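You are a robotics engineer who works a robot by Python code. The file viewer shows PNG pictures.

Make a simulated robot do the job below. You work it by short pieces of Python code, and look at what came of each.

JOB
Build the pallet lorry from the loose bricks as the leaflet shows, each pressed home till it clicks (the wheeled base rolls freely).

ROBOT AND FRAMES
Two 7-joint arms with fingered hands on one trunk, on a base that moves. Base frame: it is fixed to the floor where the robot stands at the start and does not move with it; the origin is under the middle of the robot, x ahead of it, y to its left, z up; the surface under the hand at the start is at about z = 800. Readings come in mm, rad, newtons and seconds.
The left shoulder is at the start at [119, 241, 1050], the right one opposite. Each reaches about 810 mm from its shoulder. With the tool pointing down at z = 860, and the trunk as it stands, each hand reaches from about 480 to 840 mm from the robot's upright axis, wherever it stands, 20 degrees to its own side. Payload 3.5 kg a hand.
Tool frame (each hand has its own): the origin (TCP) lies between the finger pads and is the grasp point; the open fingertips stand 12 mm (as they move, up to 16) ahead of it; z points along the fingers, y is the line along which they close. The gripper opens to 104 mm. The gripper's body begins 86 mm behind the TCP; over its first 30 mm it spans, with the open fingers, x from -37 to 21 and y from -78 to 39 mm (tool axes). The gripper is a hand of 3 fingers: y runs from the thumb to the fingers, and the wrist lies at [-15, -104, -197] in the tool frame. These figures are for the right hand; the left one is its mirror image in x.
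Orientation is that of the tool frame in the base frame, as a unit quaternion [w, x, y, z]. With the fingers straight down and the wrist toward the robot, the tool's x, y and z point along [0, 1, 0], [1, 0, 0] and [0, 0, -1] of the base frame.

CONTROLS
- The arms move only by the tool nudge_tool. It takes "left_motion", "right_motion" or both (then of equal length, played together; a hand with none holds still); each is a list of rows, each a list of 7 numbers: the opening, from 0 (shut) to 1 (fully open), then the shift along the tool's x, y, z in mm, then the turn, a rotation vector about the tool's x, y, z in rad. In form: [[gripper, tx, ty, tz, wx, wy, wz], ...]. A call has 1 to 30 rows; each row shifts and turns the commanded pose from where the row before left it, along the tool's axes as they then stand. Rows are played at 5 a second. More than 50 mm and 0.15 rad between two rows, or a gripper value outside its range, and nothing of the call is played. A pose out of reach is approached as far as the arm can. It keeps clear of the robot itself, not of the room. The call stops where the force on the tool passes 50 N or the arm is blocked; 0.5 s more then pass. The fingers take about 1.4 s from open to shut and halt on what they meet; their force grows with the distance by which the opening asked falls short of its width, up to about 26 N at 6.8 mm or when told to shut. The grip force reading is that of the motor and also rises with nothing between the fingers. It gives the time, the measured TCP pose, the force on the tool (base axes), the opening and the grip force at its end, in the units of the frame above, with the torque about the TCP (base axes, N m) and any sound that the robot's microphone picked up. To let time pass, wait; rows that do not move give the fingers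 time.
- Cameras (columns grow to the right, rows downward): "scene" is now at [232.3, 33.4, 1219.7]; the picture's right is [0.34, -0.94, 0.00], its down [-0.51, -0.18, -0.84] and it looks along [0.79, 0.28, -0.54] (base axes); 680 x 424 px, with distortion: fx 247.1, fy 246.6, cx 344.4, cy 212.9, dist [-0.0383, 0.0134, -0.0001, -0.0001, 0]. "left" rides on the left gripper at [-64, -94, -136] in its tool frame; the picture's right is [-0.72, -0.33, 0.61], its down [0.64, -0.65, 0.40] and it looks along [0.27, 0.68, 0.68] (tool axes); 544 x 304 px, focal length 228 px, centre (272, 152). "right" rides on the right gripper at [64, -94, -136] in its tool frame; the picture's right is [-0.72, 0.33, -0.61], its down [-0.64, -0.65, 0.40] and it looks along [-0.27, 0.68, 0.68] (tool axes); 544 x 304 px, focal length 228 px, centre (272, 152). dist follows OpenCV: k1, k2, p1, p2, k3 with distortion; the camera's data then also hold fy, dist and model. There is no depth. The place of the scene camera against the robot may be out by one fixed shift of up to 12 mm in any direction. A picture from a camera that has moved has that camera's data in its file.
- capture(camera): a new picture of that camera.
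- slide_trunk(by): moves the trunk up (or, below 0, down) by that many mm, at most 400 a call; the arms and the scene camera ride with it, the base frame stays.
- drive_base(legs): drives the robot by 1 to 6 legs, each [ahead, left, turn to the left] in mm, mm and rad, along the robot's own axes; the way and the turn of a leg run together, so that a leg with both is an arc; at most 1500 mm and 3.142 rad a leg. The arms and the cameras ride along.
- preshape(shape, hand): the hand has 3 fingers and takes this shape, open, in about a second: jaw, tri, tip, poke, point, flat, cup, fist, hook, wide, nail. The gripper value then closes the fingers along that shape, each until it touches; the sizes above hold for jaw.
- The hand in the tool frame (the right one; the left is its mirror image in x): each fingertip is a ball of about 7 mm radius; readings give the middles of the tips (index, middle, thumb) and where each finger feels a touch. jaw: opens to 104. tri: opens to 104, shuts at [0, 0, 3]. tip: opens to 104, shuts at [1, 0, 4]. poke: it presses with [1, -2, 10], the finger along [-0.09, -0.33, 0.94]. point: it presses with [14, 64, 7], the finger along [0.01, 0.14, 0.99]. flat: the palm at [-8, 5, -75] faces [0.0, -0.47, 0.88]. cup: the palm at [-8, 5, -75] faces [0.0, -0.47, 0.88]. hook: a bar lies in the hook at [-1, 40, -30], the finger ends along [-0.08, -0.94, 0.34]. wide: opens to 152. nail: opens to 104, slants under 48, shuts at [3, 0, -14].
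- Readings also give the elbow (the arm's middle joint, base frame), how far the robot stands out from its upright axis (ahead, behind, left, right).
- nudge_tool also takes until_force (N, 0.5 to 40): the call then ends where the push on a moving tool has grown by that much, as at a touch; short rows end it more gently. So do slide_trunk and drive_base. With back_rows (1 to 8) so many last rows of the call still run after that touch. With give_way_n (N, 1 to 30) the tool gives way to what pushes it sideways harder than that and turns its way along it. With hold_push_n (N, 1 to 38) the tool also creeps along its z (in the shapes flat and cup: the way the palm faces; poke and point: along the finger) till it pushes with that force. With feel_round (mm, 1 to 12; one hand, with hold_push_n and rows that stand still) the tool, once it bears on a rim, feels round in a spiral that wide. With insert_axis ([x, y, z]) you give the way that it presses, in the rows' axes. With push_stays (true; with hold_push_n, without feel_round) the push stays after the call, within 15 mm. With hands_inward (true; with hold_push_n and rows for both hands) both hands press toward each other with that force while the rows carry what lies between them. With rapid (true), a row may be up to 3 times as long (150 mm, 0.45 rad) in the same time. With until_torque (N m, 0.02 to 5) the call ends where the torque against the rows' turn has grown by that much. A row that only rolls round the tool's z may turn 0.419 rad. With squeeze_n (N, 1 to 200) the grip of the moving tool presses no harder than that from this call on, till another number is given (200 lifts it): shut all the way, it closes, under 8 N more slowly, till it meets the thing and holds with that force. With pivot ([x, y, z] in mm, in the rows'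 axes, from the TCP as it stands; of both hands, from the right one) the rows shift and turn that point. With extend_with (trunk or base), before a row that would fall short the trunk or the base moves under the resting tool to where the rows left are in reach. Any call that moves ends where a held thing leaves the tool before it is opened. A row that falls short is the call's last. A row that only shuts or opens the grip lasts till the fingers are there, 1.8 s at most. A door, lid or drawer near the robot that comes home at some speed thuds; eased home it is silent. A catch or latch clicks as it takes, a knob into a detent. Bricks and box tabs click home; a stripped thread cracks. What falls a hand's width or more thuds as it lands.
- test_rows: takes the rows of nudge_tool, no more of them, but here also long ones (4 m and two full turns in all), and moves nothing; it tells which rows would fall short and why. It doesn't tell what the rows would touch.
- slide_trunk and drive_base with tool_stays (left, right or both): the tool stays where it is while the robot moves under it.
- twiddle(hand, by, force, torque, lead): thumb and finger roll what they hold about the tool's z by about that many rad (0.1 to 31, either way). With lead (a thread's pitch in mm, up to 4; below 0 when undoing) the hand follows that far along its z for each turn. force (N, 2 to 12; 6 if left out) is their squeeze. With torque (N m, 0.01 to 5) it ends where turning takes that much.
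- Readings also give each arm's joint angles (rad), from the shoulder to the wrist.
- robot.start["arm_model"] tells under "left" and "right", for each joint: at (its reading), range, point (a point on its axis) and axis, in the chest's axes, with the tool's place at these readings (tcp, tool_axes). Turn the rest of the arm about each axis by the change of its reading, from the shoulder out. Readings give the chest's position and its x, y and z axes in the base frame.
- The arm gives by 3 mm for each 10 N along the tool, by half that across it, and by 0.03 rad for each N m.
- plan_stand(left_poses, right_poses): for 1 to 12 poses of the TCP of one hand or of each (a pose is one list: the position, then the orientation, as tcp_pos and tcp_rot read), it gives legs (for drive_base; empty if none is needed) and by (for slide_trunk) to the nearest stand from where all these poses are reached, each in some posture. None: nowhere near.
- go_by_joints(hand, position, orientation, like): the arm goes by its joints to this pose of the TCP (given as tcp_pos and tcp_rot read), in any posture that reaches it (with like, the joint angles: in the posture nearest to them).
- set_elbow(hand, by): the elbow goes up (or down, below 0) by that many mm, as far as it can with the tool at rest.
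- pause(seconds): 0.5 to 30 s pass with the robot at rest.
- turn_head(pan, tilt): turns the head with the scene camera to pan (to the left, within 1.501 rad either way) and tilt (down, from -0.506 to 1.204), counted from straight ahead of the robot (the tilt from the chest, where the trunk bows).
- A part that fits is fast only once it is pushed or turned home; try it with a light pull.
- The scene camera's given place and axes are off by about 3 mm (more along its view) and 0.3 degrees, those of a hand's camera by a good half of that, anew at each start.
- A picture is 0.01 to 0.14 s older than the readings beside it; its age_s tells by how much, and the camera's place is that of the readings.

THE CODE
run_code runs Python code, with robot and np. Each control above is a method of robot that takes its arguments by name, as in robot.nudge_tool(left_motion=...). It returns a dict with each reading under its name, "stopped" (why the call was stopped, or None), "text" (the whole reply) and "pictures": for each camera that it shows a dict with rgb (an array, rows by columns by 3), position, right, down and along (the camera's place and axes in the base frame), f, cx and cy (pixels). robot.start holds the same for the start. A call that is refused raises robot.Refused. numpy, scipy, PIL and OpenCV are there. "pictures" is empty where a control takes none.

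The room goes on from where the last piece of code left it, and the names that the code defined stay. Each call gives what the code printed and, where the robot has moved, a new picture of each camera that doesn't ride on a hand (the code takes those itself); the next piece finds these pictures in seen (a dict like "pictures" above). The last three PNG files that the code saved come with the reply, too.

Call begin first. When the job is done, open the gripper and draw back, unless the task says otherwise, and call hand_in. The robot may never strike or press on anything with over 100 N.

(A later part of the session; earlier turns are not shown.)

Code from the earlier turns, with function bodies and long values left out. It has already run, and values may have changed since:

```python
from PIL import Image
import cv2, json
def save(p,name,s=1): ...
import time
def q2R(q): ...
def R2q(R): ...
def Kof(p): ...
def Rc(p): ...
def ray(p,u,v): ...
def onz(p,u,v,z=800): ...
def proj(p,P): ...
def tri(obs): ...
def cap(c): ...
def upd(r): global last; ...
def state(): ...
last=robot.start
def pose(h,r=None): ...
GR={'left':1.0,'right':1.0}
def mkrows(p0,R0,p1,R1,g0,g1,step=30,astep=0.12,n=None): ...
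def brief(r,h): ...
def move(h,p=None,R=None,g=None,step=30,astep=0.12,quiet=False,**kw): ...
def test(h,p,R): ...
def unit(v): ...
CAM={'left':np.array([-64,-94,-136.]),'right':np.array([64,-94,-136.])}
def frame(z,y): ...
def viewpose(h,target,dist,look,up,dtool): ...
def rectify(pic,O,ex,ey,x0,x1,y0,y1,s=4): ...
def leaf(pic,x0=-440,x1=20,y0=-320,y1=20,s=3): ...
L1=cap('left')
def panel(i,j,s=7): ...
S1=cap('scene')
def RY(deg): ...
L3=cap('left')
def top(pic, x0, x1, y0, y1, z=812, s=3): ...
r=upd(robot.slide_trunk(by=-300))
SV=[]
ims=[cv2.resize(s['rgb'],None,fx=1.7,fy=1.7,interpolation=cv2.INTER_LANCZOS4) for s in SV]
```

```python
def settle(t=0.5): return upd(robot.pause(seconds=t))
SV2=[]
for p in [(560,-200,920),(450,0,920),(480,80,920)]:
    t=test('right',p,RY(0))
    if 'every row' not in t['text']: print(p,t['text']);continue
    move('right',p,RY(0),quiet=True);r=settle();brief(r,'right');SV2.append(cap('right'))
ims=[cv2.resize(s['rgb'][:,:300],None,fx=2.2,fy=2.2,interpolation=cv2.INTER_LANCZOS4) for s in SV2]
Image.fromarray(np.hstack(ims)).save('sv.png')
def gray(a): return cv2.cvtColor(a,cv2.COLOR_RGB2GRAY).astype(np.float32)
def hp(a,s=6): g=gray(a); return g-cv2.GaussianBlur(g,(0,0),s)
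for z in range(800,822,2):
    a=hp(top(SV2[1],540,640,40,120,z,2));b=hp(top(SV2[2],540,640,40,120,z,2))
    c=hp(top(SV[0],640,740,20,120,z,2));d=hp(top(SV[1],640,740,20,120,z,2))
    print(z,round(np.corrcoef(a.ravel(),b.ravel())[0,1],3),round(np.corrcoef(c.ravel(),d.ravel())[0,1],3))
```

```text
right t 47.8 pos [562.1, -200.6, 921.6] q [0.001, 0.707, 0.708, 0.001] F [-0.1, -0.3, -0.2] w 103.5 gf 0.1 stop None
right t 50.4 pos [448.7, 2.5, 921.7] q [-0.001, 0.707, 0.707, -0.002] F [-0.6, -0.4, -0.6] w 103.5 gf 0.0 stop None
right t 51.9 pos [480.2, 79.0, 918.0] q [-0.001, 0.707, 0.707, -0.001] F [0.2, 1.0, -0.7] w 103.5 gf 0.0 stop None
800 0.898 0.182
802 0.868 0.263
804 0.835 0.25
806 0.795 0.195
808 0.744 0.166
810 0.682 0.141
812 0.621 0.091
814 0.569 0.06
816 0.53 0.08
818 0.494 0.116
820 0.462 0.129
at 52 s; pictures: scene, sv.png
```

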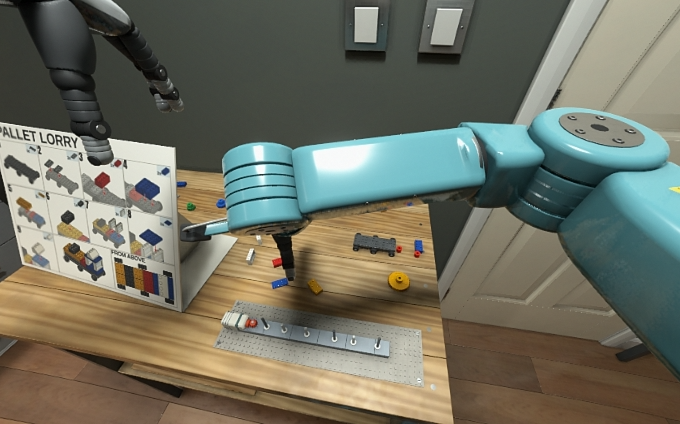

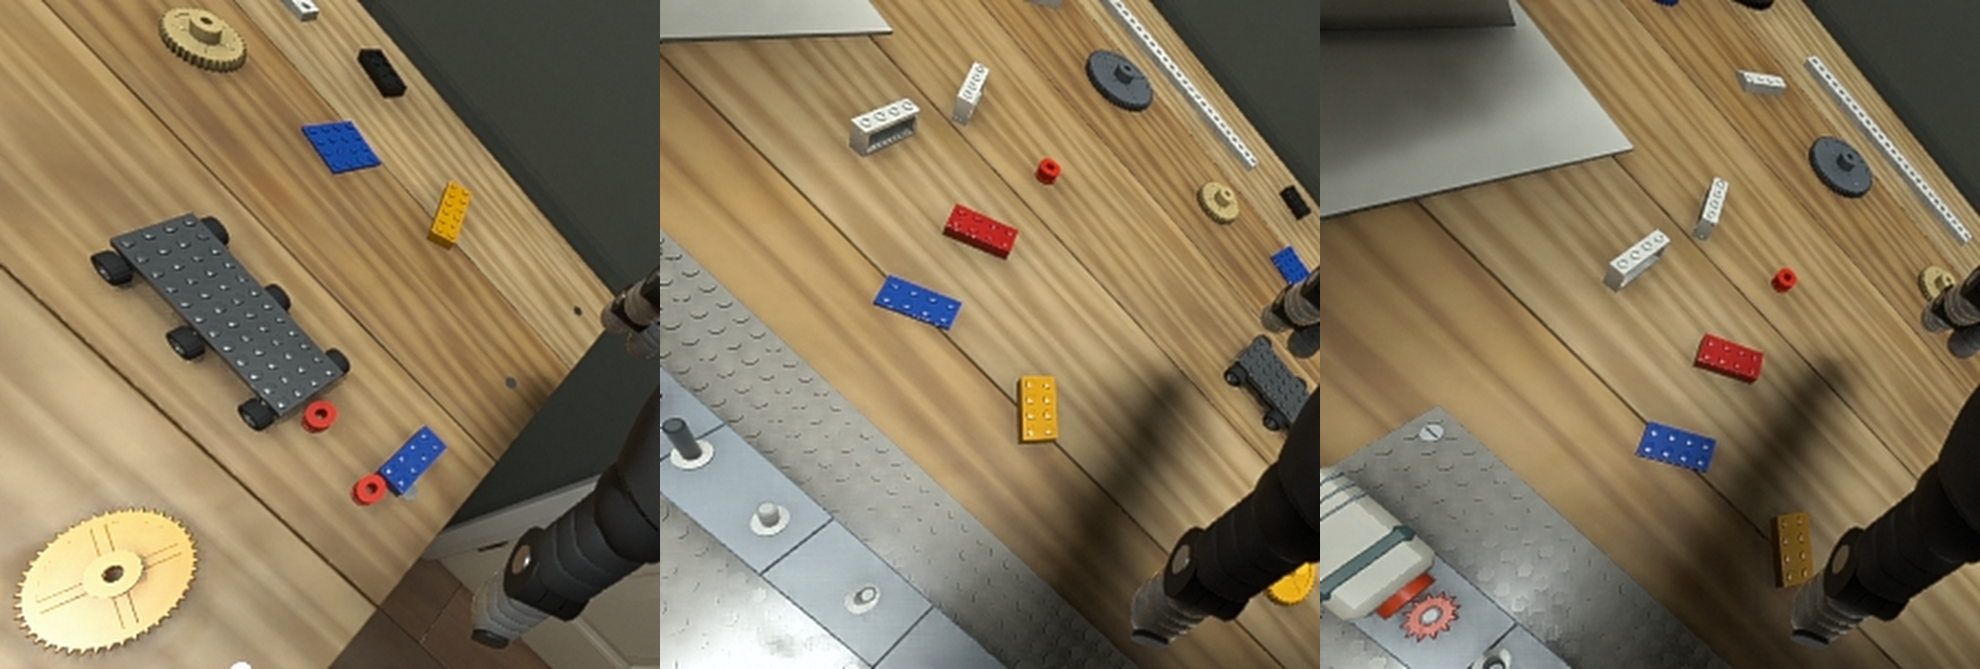

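```python
def move(h,p=None,R=None,g=None,step=30,astep=0.12,quiet=False,tail=2,**kw):
    p0,R0=pose(h)
    p=p0 if p is None else np.array(p,float); R=R0 if R is None else R
    if g is not None: GR[h]=float(g)
    rows=mkrows(p0,R0,p,R,GR[h],GR[h],step,astep)+[[GR[h],0,0,0,0,0,0]]*tail
    while rows:
        r=upd(robot.nudge_tool(**{h+'_motion':rows[:30]},**kw)); rows=rows[30:]
        if r['stopped']: break
    if not quiet or r['stopped']: brief(r,h)
    return r
move('right',(500,-180,1000),RY(15))
look=unit([0.26,-0.97,-0.05])
for up in [(0,0,1),(1,0,1),(1,0,0.3)]:
    p,R=viewpose('left',(500,-180,1010),235,look,up,[-0.23,0.33,0.91])
    print(up,p,p+R@np.array([15,-104,-197]),test('left',p,R)['text'])
```

```text
right t 54.4 pos [500.6, -180.2, 1000.9] q [0.0, 0.61, 0.793, 0.003] F [0.5, 0.5, -0.7] w 103.5 gf 0.0 stop None
   > right joints allow a turn about the tool's z of: [2.618, -3.491]
(0, 0, 1) [ 568.4   -66.81 1064.77] [ 478.98  136.51 1042.12] every row is in reach
left fingertips at the last pose, as now bent (base frame): [[571.0, -95.0, 1118.0], [586.0, -88.0, 1120.0], [564.0, -48.0, 1011.0]]
(1, 0, 1) [575.33 -60.85 985.13] [472.97 137.33 995.01] every row is in reach
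left fingertips at the last pose, as now bent (base frame): [[615.0, -78.0, 1027.0], [627.0, -72.0, 1017.0], [534.0, -53.0, 946.0]]
(1, 0, 0.3) [549.11 -65.53 939.47] [452.12 132.92 972.06] every row is in reach
left fingertips at the last pose, as now bent (base frame): [[604.0, -77.0, 961.0], [610.0, -72.0, 946.0], [494.0, -62.0, 924.0]]
at 54 s; pictures: scene
```

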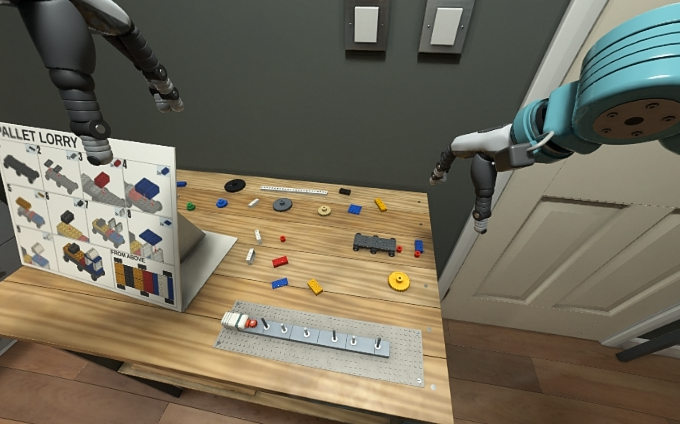

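```python
move('right',(500,-200,1090),RY(15))
p,R=viewpose('left',(500,-200,1100),225,look,(1,0,1),[-0.23,0.33,0.91])
t=test('left',p,R);print(t['text'])
move('left',p,R);print(last['left_elbow'])
FP={}
for sh in ['tip','tri','nail']:
    upd(robot.preshape(shape=sh,hand='right'))
    for w in [50,32,16,6]:
        GR['right']=w/104
        r=upd(robot.nudge_tool(right_motion=[[w/104,0,0,0,0,0,0]]*4))
        print(sh,w,r['right_grip_width'],r['right_fingertips'],r['right_grip_force'])
        FP[sh,w]=(cap('left'),cap('right'),pose('right'))
rows=[]
for sh in ['tip','tri','nail']:
    ims=[]
    for w in [50,32,16,6]:
        pl,pr,(tp,tR)=FP[sh,w]
        ims.append(rectify(pl,tp,tR[:,1],tR[:,2],-45,45,-60,25,5))
    rows.append(np.hstack(ims))
Image.fromarray(np.vstack(rows)).save('fing.png')
```

```text
right t 55.6 pos [500.6, -199.4, 1089.9] q [-0.001, 0.611, 0.792, -0.003] F [0.2, 0.7, -0.1] w 103.5 gf 0.1 stop None
   > right joints allow a turn about the tool's z of: [2.618, -2.269]
every row is in reach
left fingertips at the last pose, as now bent (base frame): [[617.0, -108.0, 1117.0], [629.0, -101.0, 1107.0], [536.0, -83.0, 1036.0]]
left t 58.4 pos [578.5, -91.1, 1077.5] q [0.508, 0.758, 0.386, -0.135] F [-0.3, -0.1, -0.2] w 103.6 gf 0.1 stop None
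   > left joints allow a turn about the tool's z of: [5.585, -2.793]
[361.5, 342.9, 990.8]
tip 50 49.8 [[-0.2, 32.2, 3.9], [-9.3, -3.6, -47.0], [-0.1, -32.4, 2.8]] 0.1
tip 32 31.5 [[0.1, 22.9, 4.0], [-9.3, -3.6, -47.0], [-1.0, -23.8, 2.6]] 0.1
tip 16 15.4 [[-0.4, 14.9, 3.3], [-9.3, -3.6, -47.0], [-0.4, -15.3, 2.8]] 0.1
tip 6 4.1 [[0.9, 10.1, 5.4], [-9.3, -3.6, -47.0], [0.1, -11.0, 3.0]] 0.0
tri 50 50.0 [[7.7, 31.8, 4.0], [-9.0, 32.5, 4.0], [0.4, -32.3, 3.1]] 0.1
tri 32 33.2 [[8.1, 23.7, 4.6], [-9.3, 22.6, 3.7], [0.3, -23.5, 3.3]] 0.1
tri 16 15.3 [[8.4, 15.2, 4.5], [-8.8, 14.9, 3.9], [0.6, -16.3, 4.0]] 0.1
tri 6 3.9 [[8.9, 9.4, 3.6], [-8.7, 9.8, 3.8], [0.2, -9.9, 2.8]] 0.0
nail 50 49.9 [[0.5, 31.8, -13.1], [-8.9, -3.6, -47.3], [0.9, -32.0, -12.7]] 0.1
nail 32 31.8 [[1.6, 22.9, -14.4], [-8.9, -3.6, -47.3], [1.4, -24.0, -14.6]] 0.1
nail 16 15.0 [[2.6, 15.2, -12.8], [-8.9, -3.6, -47.3], [2.5, -15.7, -15.7]] 0.1
nail 6 5.8 [[3.4, 10.1, -13.7], [-8.9, -3.6, -47.3], [2.8, -10.9, -14.8]] 0.0
at 82 s; pictures: scene, fing.png
```

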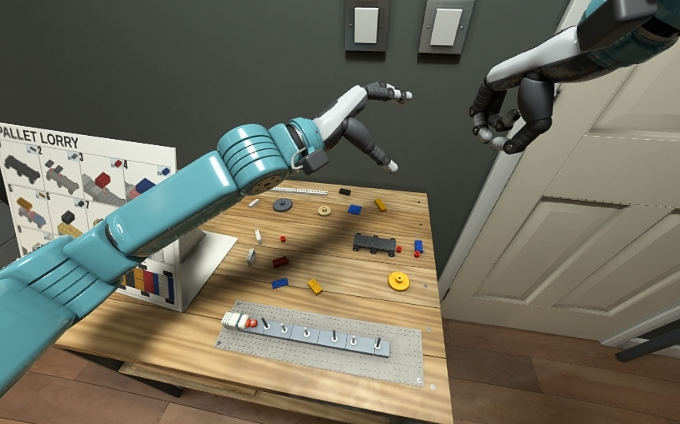

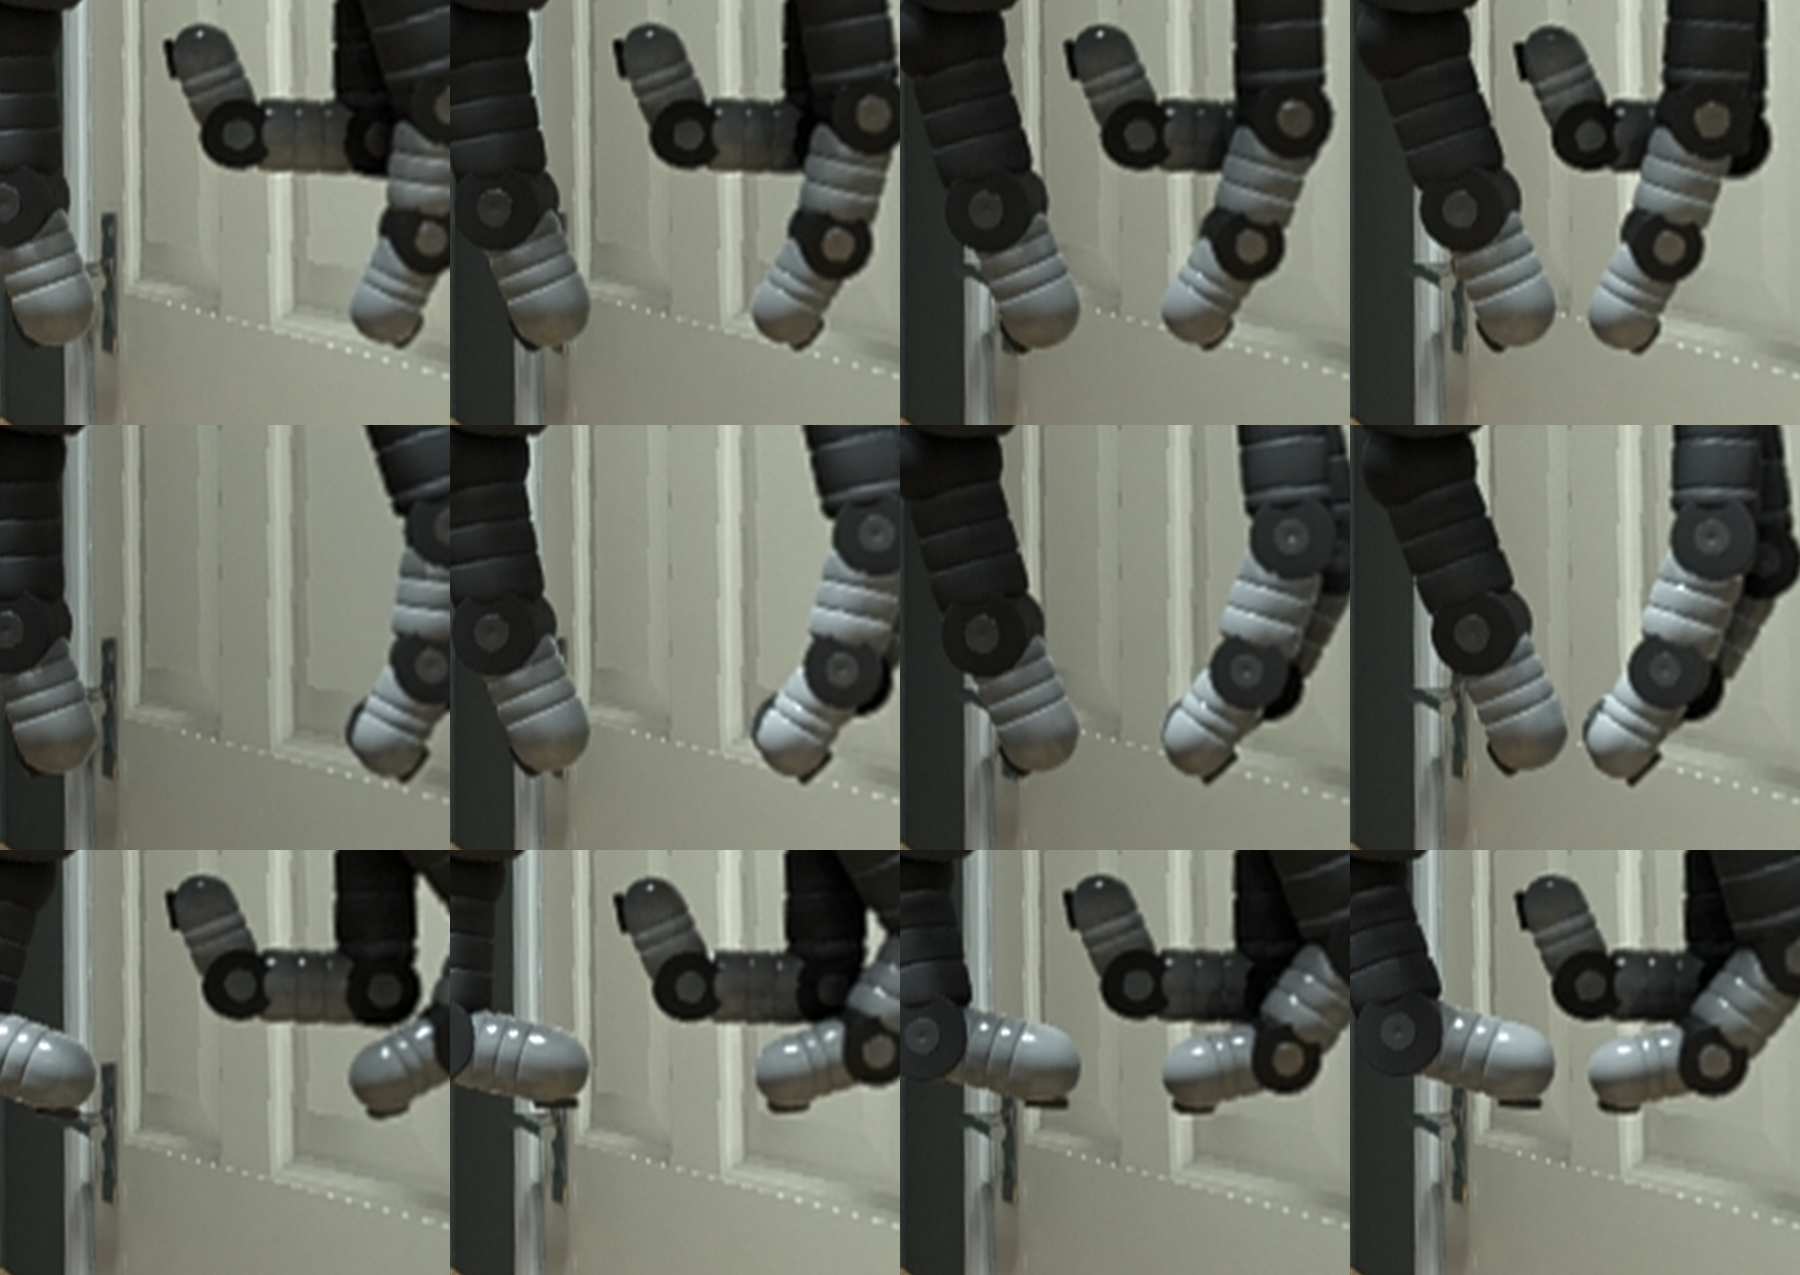

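```python
upd(robot.preshape(shape='tip',hand='right'));GR['right']=1.0
move('left',(450,150,1150),RY(0))
upd(robot.preshape(shape='tip',hand='left'));GR['left']=1.0
move('right',(450,-200,1150),RY(0))
r=upd(robot.slide_trunk(by=150));print(r['stands out'],r['chest position'],r['left_elbow'],r['right_elbow'])
upd(robot.turn_head(pan=1.35,tilt=0.6));S2=cap('scene');save(S2,'scene.png',2)
for k,(u,v) in {'drawerL':(505,578),'drawerR':(665,480),'benchleg':(482,610),'tableleg':(724,742),'skirt':(680,470)}.items(): print(k,onz(S1,u/2.5,v/2.5,0))
for k,(u,v) in {'tFL':(612,541),'tBL':(843,394),'tBR':(1320,673),'tFR':(1131,1040)}.items(): print(k,onz(S1,u/2.5,v/2.5,800))
for k,(u,v) in {'tBL':(988,240),'yel':(959,314),'blue':(1053,378),'gA':(1015,433),'gB':(894,375),'stand':(848,392)}.items(): print(k,onz(L3,u/2.5,v/2.5,803))
print('leaf TL',tri([(L3,674/2.5,298/2.5),(L1,680/2.5,451/2.5)]))
```

```text
left t 85.5 pos [449.7, 149.5, 1145.9] q [0.003, 0.708, 0.707, 0.001] F [0.5, 0.0, -0.7] w 103.6 gf 0.2 stop None
   > left joints allow a turn about the tool's z of: [2.618, -2.094]
right t 87.8 pos [448.5, -200.0, 1151.9] q [0.002, 0.705, 0.709, 0.002] F [-0.4, 0.2, -0.5] w 91.6 gf 0.1 stop None
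   > right joints allow a turn about the tool's z of: [2.094, -2.443]
[518.0, 240.0, 459.0, 499.0] [32.6, -0.1, 1253.1] [310.1, 385.7, 1325.7] [281.7, -425.6, 1318.1]
drawerL [ 417.94 1637.57    0.  ]
drawerR [1021.36 1545.12    0.  ]
benchleg [ 303.37 1588.99    0.  ]
tableleg [419.11 700.98   0.  ]
skirt [1090.01 1538.46    0.  ]
tFL [393.37 737.97 800.  ]
tBL [919.44 659.43 800.  ]
tBR [ 776.41 -240.69  800.  ]
tFR [ 249.18 -153.78  800.  ]
tBL [921.03 642.84 803.  ]
yel [836.42 613.95 803.  ]
blue [818.76 501.43 803.  ]
gA [759.32 495.62 803.  ]
gB [747.92 627.58 803.  ]
stand [705.42 658.78 803.  ]
leaf TL [ 667.11  666.48 1069.49]
at 93 s; pictures: scene, scene.png
```

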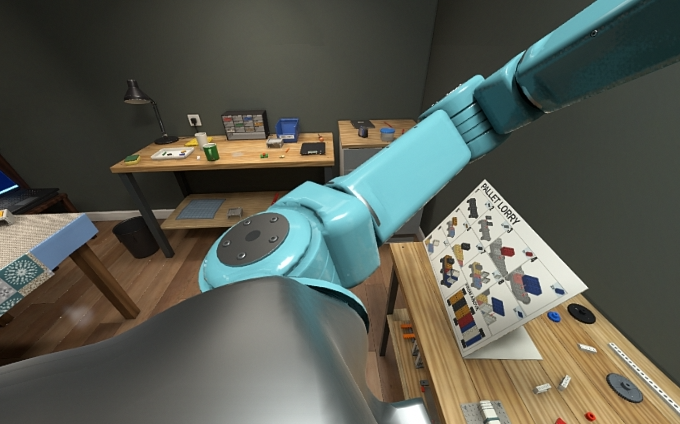

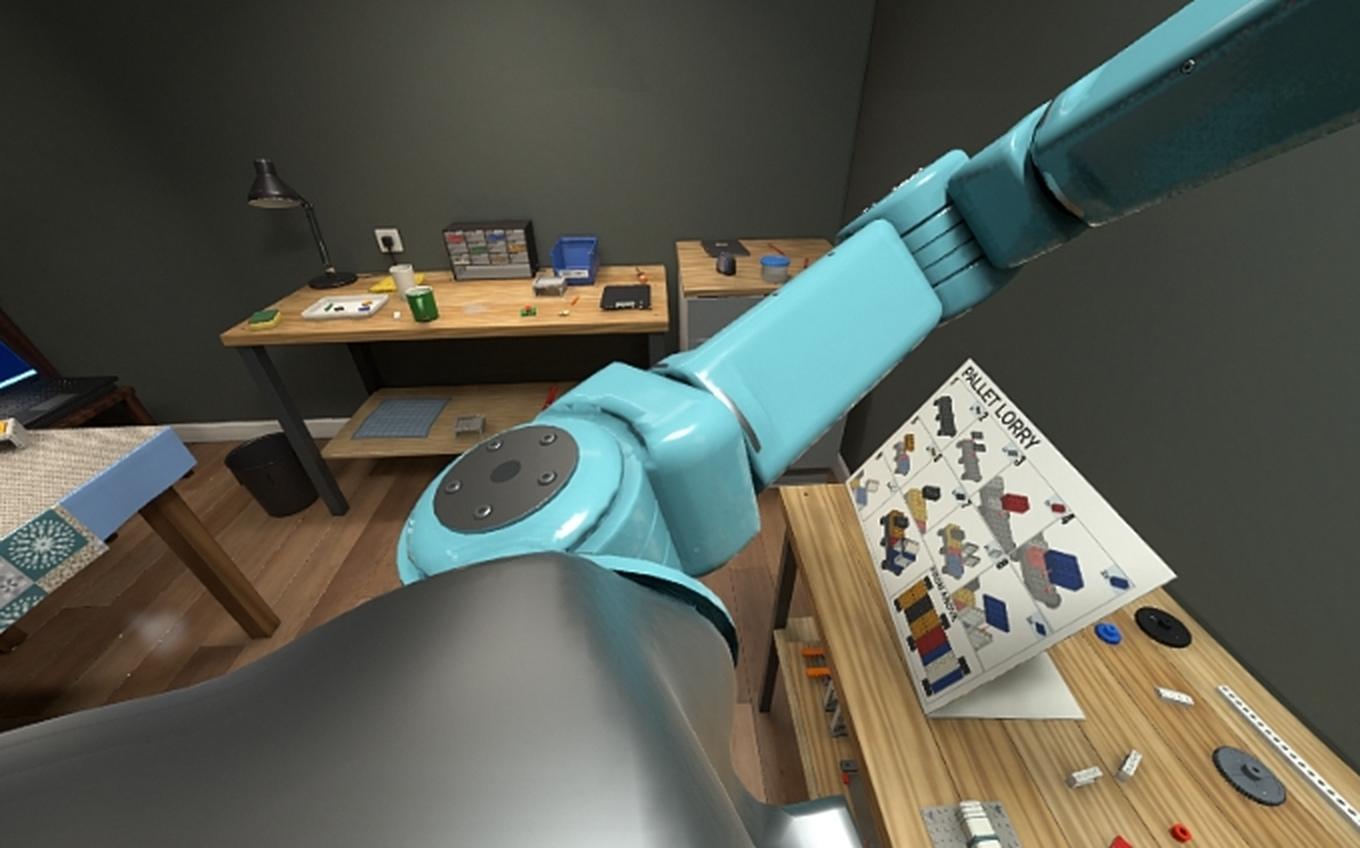

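```python
print('dining',onz(S2,270/2,630/2,0),onz(S2,165/2,425/2,750),'bench corner',onz(S2,668/2,315/2,800),onz(S2,222/2,335/2,800))
def rp(r=None): return np.array((r or last)['robot x, y, heading'],float)
def drive_to(x,y,h,**kw):
    x0,y0,h0=rp();d=np.array([x-x0,y-y0]);c,s=np.cos(h0),np.sin(h0)
    dh=(h-h0+np.pi)%(2*np.pi)-np.pi
    legs=[]
    if np.linalg.norm(d)>1: legs.append([float(c*d[0]+s*d[1]),float(-s*d[0]+c*d[1]),0.])
    if abs(dh)>0.004: legs.append([0.,0.,float(dh)])
    r=upd(robot.drive_base(legs=legs,**kw));print('base',r['robot x, y, heading'],r['stopped']);return r
drive_to(-100,0,0)
r=upd(robot.slide_trunk(by=300));settle()
print(r['chest position'],r['trunk travel left (down, up)'])
move('left',(-100+590,200,1170),RY(0))
print(last['left_elbow'],last['stands out'],last['left_joint angles'],last['right_tcp_pos'])
upd(robot.turn_head(pan=0.3,tilt=0.8))
```

```text
dining [-1037.1   1278.79     0.  ] [-968.06 1338.62  750.  ] bench corner [ 352.56 1625.65  800.  ] [-1039.92  1793.89   800.  ]
base [-103.0, -2.2, 0.0] None
[-100.6, -2.0, 1553.9] [-648.0, 106.0]
left t 105.2 pos [491.1, 201.2, 1169.7] q [0.0, 0.709, 0.705, -0.001] F [-0.3, -0.1, 0.6] w 97.7 gf 0.1 stop None
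   > left joints allow a turn about the tool's z of: [1.047, -1.222]
[162.6, 372.1, 1436.7] [658.0, 240.0, 445.0, 482.0] [1.093, 0.552, -1.398, 1.262, 0.691, -0.916, 0.934] [348.7, -204.2, 1599.9]
at 107 s; pictures: scene
```

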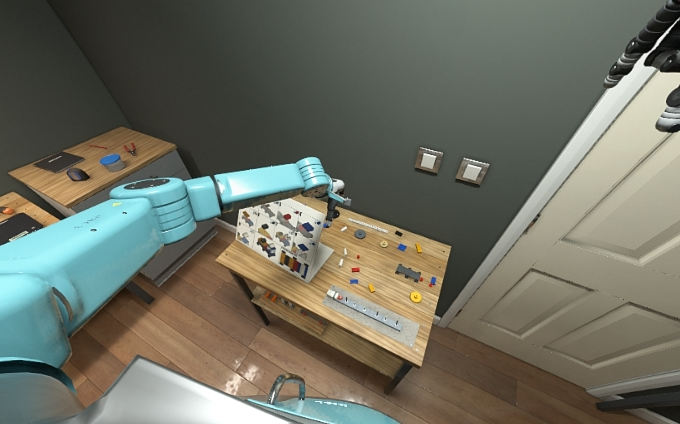

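```python
drive_to(50,1070,np.radians(-65))
if not last['stopped']: drive_to(330,1070,np.radians(-65))
settle()
print(last['left_tcp_pos'],last['left_elbow'],last['stands out'])
upd(robot.turn_head(pan=0.15,tilt=0.85))
S3=cap('scene');save(S3,'scene.png',2)
L4=cap('left');save(L4,'left.png',2)
```

```text
base [52.2, 1082.7, -1.129] None
base [327.8, 1067.2, -1.134] None
[760.2, 621.1, 1170.4] [777.0, 990.1, 1434.2] [658.0, 240.0, 445.0, 482.0]
at 123 s; pictures: scene, scene.png, left.png
```

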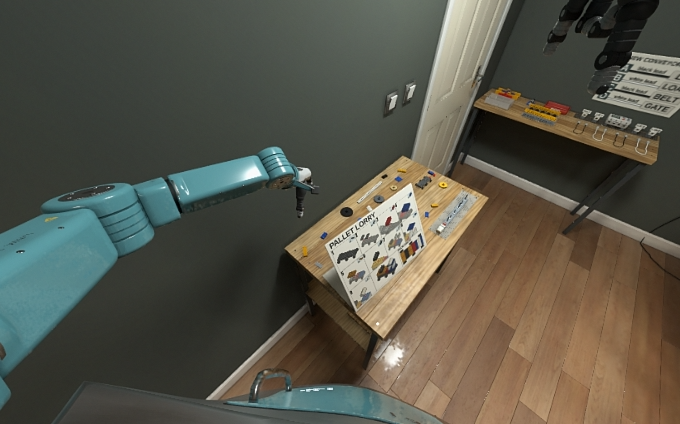

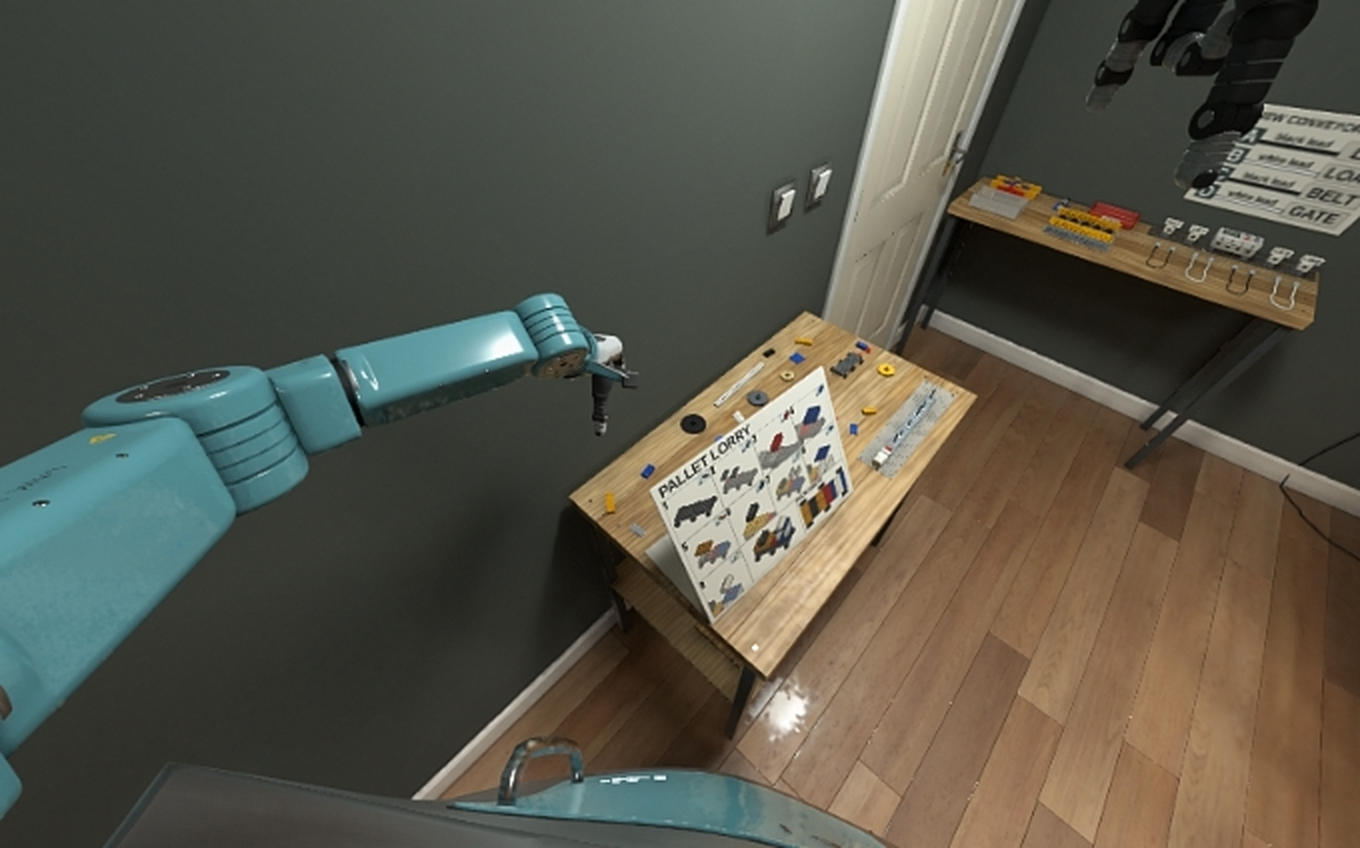

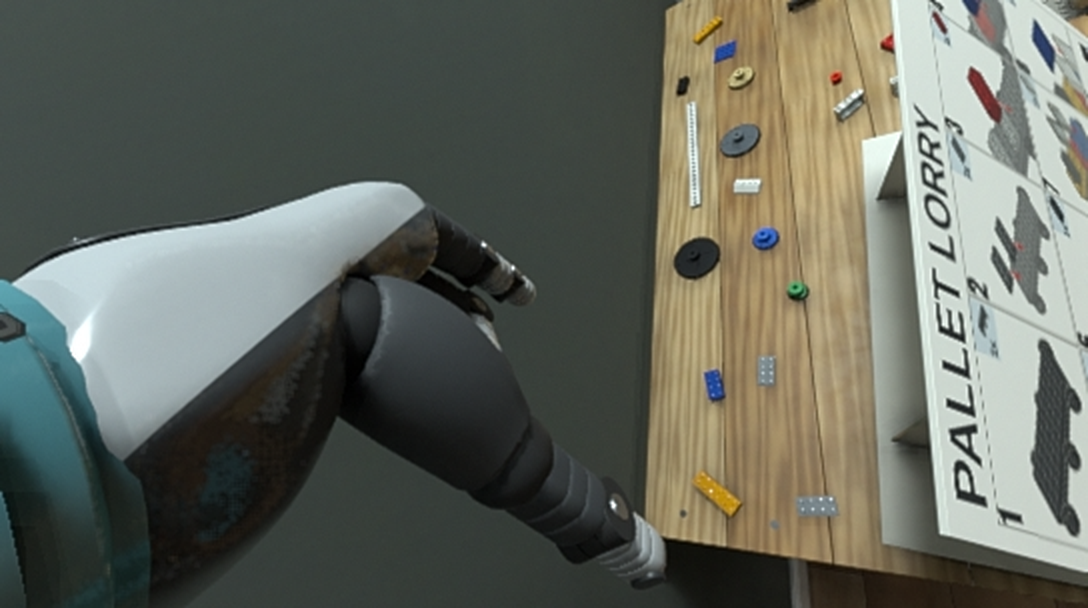

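```python
for k,(u,v) in {'yel':(717,494),'blue':(714,385),'gA':(766,371),'gB':(817,506),'stand':(883,544),'edge1':(648,480),'edge2':(660,100),'green':(797,291)}.items(): print(k,onz(L4,u/2,v/2,803))
print('leaf TL',onz(L4,940/2,535/2,1069.5),tri([(L4,940/2,535/2),(L3,674/2.5,298/2.5),(L1,680/2.5,451/2.5)]))
print('wall shadow/foot',onz(S3,615/2,610/2,0),onz(S3,420/2,797/2,0))
print('gA',tri([(L4,766/2,371/2),(L3,1015/2.5,433/2.5)]),'gB',tri([(L4,817/2,506/2),(L3,894/2.5,375/2.5)]))
```

```text
yel [830.38 608.51 803.  ]
blue [812.46 495.56 803.  ]
gA [755.95 492.61 803.  ]
gB [742.93 625.72 803.  ]
stand [702.65 657.09 803.  ]
edge1 [905.04 587.66 803.  ]
edge2 [810.57 -10.61 803.  ]
green [704.84 411.46 803.  ]
leaf TL [ 664.21  667.01 1069.5 ] [ 665.72  666.54 1069.51]
wall shadow/foot [945.24 597.33   0.  ] [1064.59 1315.64    0.  ]
gA [756.9  494.02 807.06] gB [745.05 625.93 805.36]
at 123 s; pictures: none, as the robot has not moved
```

```python
NW=unit([0.986,-0.166,0]);PW=np.array([925,590,0.])
LTL=np.array([665.5,667,1069.5]);LTR=np.array([552,262,1069.5]);LBL=np.array([520,715,800.]);LBR=np.array([412,303,800.])
def seg_d(P,A,B):
    t=np.clip((P-A)@(B-A)/((B-A)@(B-A)),0,1);return np.linalg.norm(P-A-t*(B-A))
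def leaf_d(P):
    n=unit(np.cross(LTR-LTL,LBL-LTL));M=np.array([LTR-LTL,LBL-LTL,n]).T;a,b,c=np.linalg.solve(M,P-LTL)
    if 0<=a<=1 and 0<=b<=1: return abs(c)
    return min(seg_d(P,A,B) for A,B in[(LTL,LTR),(LTR,LBR),(LBR,LBL),(LBL,LTL)])
def clear(h,p=None,R=None):
    el=np.array(last[h+'_elbow'])
    if p is None: p,R=pose(h)
    p=np.array(p,float)
    s=1 if h=='right' else -1
    w=p+R@np.array([-15*s,-104,-197]);c=p+R@CAM[h]
    out={}
    for k,P in[('tcp',p),('wrist',w),('cam',c),('fore',(w*2+el)/3),('elbow',el)]: out[k]=(int((PW-P)@NW),int(leaf_d(P)))
    print(h,'(wall,leaflet)',out)
upd(robot.preshape(shape='nail',hand='left'))
move('left',(790,645,1170),RY(-92),g=0.3);clear('left')
r=upd(robot.slide_trunk(by=-130));clear('left')
r=upd(robot.slide_trunk(by=-140));settle();clear('left');brief(last,'left')
L5=cap('left');save(L5,'left.png',2)
```

```text
left t 127.8 pos [791.0, 644.0, 1171.1] q [0.001, 1.0, -0.018, 0.001] F [-0.1, -0.1, 0.3] w 33.0 gf 0.0 stop None
   > left joints allow a turn about the tool's z of: [0.698, -1.92]
left (wall,leaflet) {'tcp': (141, 163), 'wrist': (140, 340), 'cam': (217, 256), 'fore': (157, 393), 'elbow': (192, 534)}
left (wall,leaflet) {'tcp': (142, 129), 'wrist': (141, 235), 'cam': (218, 144), 'fore': (164, 282), 'elbow': (212, 424)}
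left (wall,leaflet) {'tcp': (143, 191), 'wrist': (141, 166), 'cam': (218, 102), 'fore': (168, 220), 'elbow': (223, 378)}
left t 133.1 pos [789.0, 645.4, 901.5] q [-0.001, 1.0, -0.018, -0.001] F [-1.0, -0.3, -1.0] w 31.1 gf 0.0 stop None
at 133 s; pictures: scene, left.png
```

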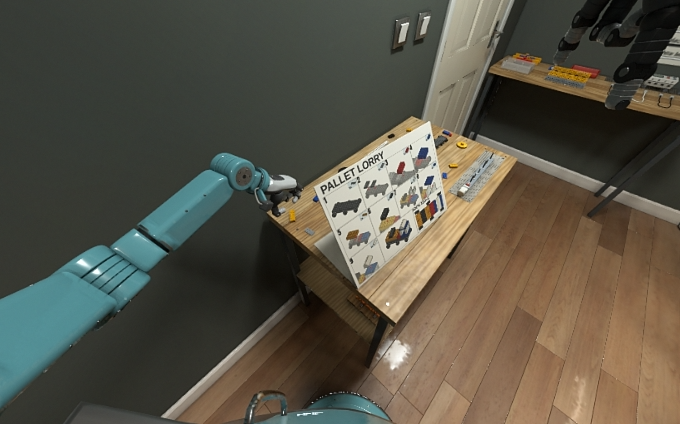

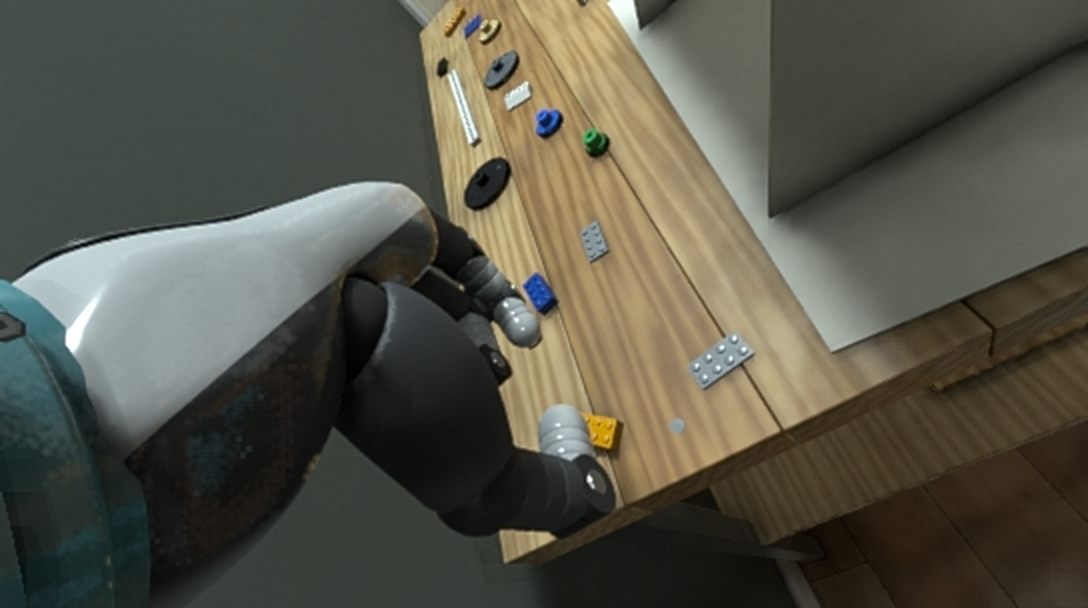

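```python
src=r'''
import numpy as np, cv2
from scipy.spatial.transform import Rotation as Rot
from PIL import Image
def Rz(d):
    a=np.radians(d);c,s=np.cos(a),np.sin(a);return np.array([[c,-s,0],[s,c,0],[0,0,1.]])
TH=np.linspace(0,2*np.pi,14,endpoint=False)
def boxfaces(x0,x1,y0,y1,z0,z1,tag):
    F=[([(x0,y0,z1),(x1,y0,z1),(x1,y1,z1),(x0,y1,z1)],(0,0,1),'top'),
       ([(x0,y0,z0),(x1,y0,z0),(x1,y1,z0),(x0,y1,z0)],(0,0,-1),'bot'),
       ([(x0,y0,z0),(x0,y1,z0),(x0,y1,z1),(x0,y0,z1)],(-1,0,0),'x-'),
       ([(x1,y0,z0),(x1,y1,z0),(x1,y1,z1),(x1,y0,z1)],(1,0,0),'x+'),
       ([(x0,y0,z0),(x1,y0,z0),(x1,y0,z1),(x0,y0,z1)],(0,-1,0),'y-'),
       ([(x0,y1,z0),(x1,y1,z0),(x1,y1,z1),(x0,y1,z1)],(0,1,0),'y+')]
    return [(np.array(a,float),np.array(n,float),tag+l) for a,n,l in F]
def studprim(x,y,z,tag,r=2.4,h=1.7,hollow=False):
    F=[];n=len(TH);c=np.stack([x+r*np.cos(TH),y+r*np.sin(TH),np.full(n,z)],1);t=c+[0,0,h]
    for k in range(7):
        i,j,m=2*k,2*k+1,(2*k+2)%n
        F.append((np.array([c[i],c[j],c[m],t[m],t[j],t[i]]),np.array([np.cos(TH[j]),np.sin(TH[j]),0]),tag+'ss%d'%k))
    F.append((t,np.array([0,0,1.]),tag+'st'))
    if hollow: F.append(((t-[x,y,0])*[.66,.66,1]+[x,y,0],np.array([0,0,1.]),tag+'sh'))
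    return dict(faces=F,level=z-0.01,c=np.array([x,y,z]),stud=True)
def brick(nx,ny,h,tag,hollow=False):
    a,b=nx*4-0.1,ny*4-0.1
    P=[dict(faces=boxfaces(-a,a,-b,b,0,h,tag),level=0.,c=np.array([0,0,h/2]),stud=False)]
    for i in range(nx):
        for j in range(ny): P.append(studprim(i*8-nx*4+4,j*8-ny*4+4,h,tag,hollow=hollow))
    return P
def window(tag):
    P=brick(4,1,19.2,tag,True)
    for s in(-1,1):
        y=s*3.9
        P[0]['faces'].append((np.array([(-13,y,3),(13,y,3),(13,y,16.2),(-13,y,16.2)],float),np.array([0,s,0.]),tag+'glass%d'%s))
    return P
def slope(tag):
    # studs on the row y=+4, falls toward -y
    a=15.9;pr=[(7.9,0),(7.9,9.6),(0,9.6),(-7.9,1.7),(-7.9,0)];F=[]
    for k,nm in enumerate(['back','top','slope','lip','bot']):
        (y0,z0),(y1,z1)=pr[k],pr[(k+1)%5];n=np.array([0,z1-z0,-(y1-y0)]);n/=np.linalg.norm(n)
        F.append((np.array([(-a,y0,z0),(a,y0,z0),(a,y1,z1),(-a,y1,z1)]),n,tag+nm))
    for s in(-1,1): F.append((np.array([(s*a,y,z) for y,z in pr]),np.array([s,0,0.]),tag+'x%d'%s))
    return [dict(faces=F,level=0.,c=np.array([0,0,4.8]),stud=False)]+[studprim(i*8-12,4,9.6,tag) for i in range(4)]
def placed(P,R,t):
    t=np.array(t,float)
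    return [dict(faces=[(a@R.T+t,R@n,l) for a,n,l in p['faces']],level=p['level']+t[2],c=R@p['c']+t,stud=p['stud']) for p in P]
def camK(p): return p['f'],p.get('fy',p['f']),p['cx'],p['cy']
def camR(p): return np.array([p['right'],p['down'],p['along']],float).T
PP=[0.0]
def prj(p,P):
    X=(P-np.array(p['position']))@camR(p);fx,fy,cx,cy=camK(p)
    x=X[...,0]/X[...,2];y=X[...,1]/X[...,2]
    d=p.get('dist',None)
    if d is not None:
        r2=x*x+y*y;k=1+d[0]*r2+d[1]*r2*r2;x=x*k;y=y*k
    return np.stack([fx*x+cx+PP[0],fy*y+cy+PP[0]],-1)
class Model:
    def __init__(s,prims):
        s.prims=prims;V=[];s.sl=[];N=[];s.lab=[];s.pi=[];k=0
        for i,p in enumerate(prims):
            for a,n,l in p['faces']:
                V.append(a);s.sl.append((k,k+len(a)));k+=len(a);N.append(n);s.lab.append(l);s.pi.append(i)
        s.V=np.vstack(V);s.N=np.array(N);s.V0=s.V[[a for a,b in s.sl]];s.pi=np.array(s.pi)
        s.names=sorted(set(s.lab));s.li=np.array([s.names.index(l) for l in s.lab])
        s.C=np.array([p['c'] for p in prims]);s.level=np.round([p['level'] for p in prims],2)
    def draw(s,img,pic,R,t,roi,ss,off):
        o=R.T@(np.array(pic['position'])-t)
        uv=prj(pic,s.V@R.T+t);q=np.round((((uv-roi[:2])+0.5)*ss-0.5)*16).astype(np.int32)
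        vis=np.einsum('ij,ij->i',o-s.V0,s.N)>0
        d=np.linalg.norm((s.C-o)[:,:2],axis=1);order=np.lexsort((-d,s.level));rank=np.empty(len(order),int);rank[order]=np.arange(len(order))
        idx=np.nonzero(vis)[0];idx=idx[np.argsort(rank[s.pi[idx]],kind='stable')]
        for f in idx:
            a,b=s.sl[f];cv2.fillConvexPoly(img,q[a:b],int(s.li[f]+off),cv2.LINE_8,4)
def labels(pic,items,roi,ss):
    img=np.zeros(((roi[3]-roi[1])*ss,(roi[2]-roi[0])*ss),np.uint16);off=1
    for m,R,t in items: m.draw(img,pic,R,np.array(t,float),np.array(roi),ss,off);off+=len(m.names)
    return img,off
def getroi(pic,items,pad=7):
    uv=np.vstack([prj(pic,m.V@R.T+np.array(t)) for m,R,t in items]);H,W=pic['rgb'].shape[:2]
    a=np.floor(uv.min(0)-pad).astype(int);b=np.ceil(uv.max(0)+pad).astype(int)
    return [int(np.clip(a[0],0,W-2)),int(np.clip(a[1],0,H-2)),int(np.clip(b[0],2,W)),int(np.clip(b[1],2,H))]
def nblur(a,m,s):
    w=cv2.GaussianBlur(m,(0,0),s)+1e-4
    return np.stack([cv2.GaussianBlur(a[...,k]*m,(0,0),s)/w for k in range(a.shape[2])],-1)
def fit(pics,fn,x0,steps,masks=None,sched=((2.0,8),(1.2,5),(0.6,3),(0.6,3),(0.6,3),(0.6,3)),ss=6,prior=None,roifn=None,psf=0.5):
    """fn(x,k)->(pic_k, [(Model,R,t),..]) drawn in that order"""
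    x=np.array(x0,float);steps=np.array(steps,float);n=len(x);cost=[]
    for sg,hs in sched:
        JJ=np.zeros((n,n));Jr=np.zeros(n);cost=[]
        for k in range(len(pics)):
            pic,items=fn(x,k);roi=getroi(pic,items if roifn is None else roifn(items),pad=8)
            I=pic['rgb'][roi[1]:roi[3],roi[0]:roi[2]].astype(np.float32);h,w=I.shape[:2]
            if h<6 or w<6: continue
            m=np.ones((h,w),np.float32) if masks is None or masks[k] is None else masks[k][roi[1]:roi[3],roi[0]:roi[2]].astype(np.float32)
            L,nl=labels(pic,items,roi,ss)
            near=cv2.dilate((L[ss//2::ss,ss//2::ss]>0).astype(np.uint8),cv2.getStructuringElement(cv2.MORPH_ELLIPSE,(13,13)))
            m=m*near
            def filt(a,model):
                if model: a=cv2.GaussianBlur(a,(0,0),psf).reshape(a.shape)
                return nblur(a,m,sg)-nblur(a,m,hs)
            pix=(np.arange(h*ss)[:,None]//ss)*w+np.arange(w*ss)[None,:]//ss
            A=np.bincount((pix*nl+L).ravel(),minlength=h*w*nl).reshape(h,w,nl).astype(np.float32)/ss/ss
            used=np.nonzero((A*m[...,None]).sum((0,1))>0.3)[0];Au=A[...,used]
            sel=m>0.5
            if sel.sum()<20: continue
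            Af=filt(Au,True)[sel];If=filt(I,False)[sel]
            A0=Au[sel];I0=I[sel];wt=np.ones(len(If))
            for it in range(2):
                G=(Af*wt[:,None]).T@Af+0.02*A0.T@A0+1e-3*np.eye(len(used));Cu=np.linalg.solve(G,(Af*wt[:,None]).T@If+0.02*A0.T@I0+1e-3*I0.mean(0))
                r=If-Af@Cu;e=np.linalg.norm(r,axis=1);sc=max(3*np.median(e),4);wt=1/(1+(e/sc)**2)
            C=np.tile(I0.mean(0),(nl,1)).astype(np.float32);C[used]=Cu
            def rend(xx):
                pc,it=fn(xx,k);Lx,_=labels(pc,it,roi,ss)
                return filt(cv2.resize(C[Lx],(w,h),interpolation=cv2.INTER_AREA),True)[sel]
            J=[]
            for i in range(n):
                d=np.zeros(n);d[i]=steps[i];J.append(((rend(x+d)-rend(x-d))/2).ravel())
            J=np.array(J).T;W=np.repeat(wt,3)/(sc/3)**2
            JJ+=(J*W[:,None]).T@J;Jr+=(J*W[:,None]).T@r.ravel();cost.append(float(np.sqrt((r**2).sum()/(If**2).sum())))
        JJ/=8;Jr/=8
        if prior is not None:
            pw=(steps/np.array(prior,float))**2;JJ+=np.diag(pw);Jr+=pw*(np.array(x0)-x)/steps
        dx=np.linalg.solve(JJ+1e-3*np.eye(n),Jr);mx=np.abs(dx).max()
        if mx>8: dx*=8/mx
        x=x+dx*steps
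    sd=np.sqrt(np.diag(np.linalg.inv(JJ+1e-3*np.eye(n))))*steps
    return x,sd,cost
def overlay(pic,items,size=520,pad=14,mask=None,roi=None,gamma=1.0,both=True):
    roi=roi or getroi(pic,items,pad);I=pic['rgb'][roi[1]:roi[3],roi[0]:roi[2]].astype(np.uint8)
    ss=int(max(2,min(12,size//max(I.shape[:2]))))
    if gamma!=1: I=(255*(I/255.)**gamma).astype(np.uint8)
    B=cv2.resize(I,None,fx=ss,fy=ss,interpolation=cv2.INTER_CUBIC);L,_=labels(pic,items,roi,ss)
    mp=[0];k=1
    for j,(m,R,t) in enumerate(items):
        for nm in m.names: mp.append(-1 if ('ss' in nm[-3:]) else k);k+=1
    L2=np.array(mp)[L];e=np.zeros(L.shape,bool)
    e[1:]|=(L2[1:]!=L2[:-1])&(((L2[1:]>=0)&(L2[:-1]>=0))|np.isin(np.maximum(L2[1:],L2[:-1]),[i+1 for i,nm in enumerate([n for m,_,_ in items for n in m.names]) if nm.endswith('st')]))
    e[:,1:]|=(L2[:,1:]!=L2[:,:-1])&(((L2[:,1:]>=0)&(L2[:,:-1]>=0))|np.isin(np.maximum(L2[:,1:],L2[:,:-1]),[i+1 for i,nm in enumerate([n for m,_,_ in items for n in m.names]) if nm.endswith('st')]))
    O=B.copy();O[e]=(0,255,0)
    if mask is not None:
        mm=cv2.resize(mask[roi[1]:roi[3],roi[0]:roi[2]].astype(np.uint8),None,fx=ss,fy=ss,interpolation=cv2.INTER_NEAREST)==0
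        O[mm]=(O[mm]*0.75+np.array([60,0,60])).astype(np.uint8)
    return np.hstack([B,O]) if both else O
def sheet(ims,name,cols=2):
    h=max(a.shape[0] for a in ims);w=max(a.shape[1] for a in ims);rows=(len(ims)+cols-1)//cols;cols=min(cols,len(ims))
    S=np.zeros((rows*h,cols*w,3),np.uint8)
    for i,a in enumerate(ims): S[(i//cols)*h:(i//cols)*h+a.shape[0],(i%cols)*w:(i%cols)*w+a.shape[1]]=a
    Image.fromarray(S).save(name)
'''
open('vis.py','w').write(src);exec(src)
PL24=Model(brick(4,2,3.2,'g'));BR24=Model(brick(4,2,9.6,'b'));BR26=Model(brick(6,2,9.6,'y'));PL44=Model(brick(4,4,3.2,'p'));WIN=Model(window('w'));SLO=Model(slope('s'))
t0=time.time()
c=onz(L5,722/2,361/2,803);print(c)
pics=[L5]
x,sd,co=fit(pics,lambda x,k:(pics[k],[(PL24,Rz(x[3]),x[:3])]),[c[0],c[1],800,-2],[.3,.3,.3,1],prior=[10,10,.1,10]);print(x,sd,co,time.time()-t0)
pics=[L5,L4]
x,sd,co=fit(pics,lambda x,k:(pics[k],[(PL24,Rz(x[3]),x[:3])]),x,[.3,.3,.3,1]);print(x,sd,co,time.time()-t0)
sheet([overlay(p,[(PL24,Rz(x[3]),x[:3])]) for p in pics],'ov.png',1)
```

```text
[741.13 625.24 803.  ]
[741.3  623.24 800.04  -2.61] [0.08 0.07 0.09 0.26] [0.6430055832762893] 0.36908507347106934
[741.37 624.38 802.53  -2.64] [0.08 0.15 0.3  0.26] [0.6460516056740075, 0.7761042460769887] 0.6300301551818848
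at 133 s; pictures: ov.png
```

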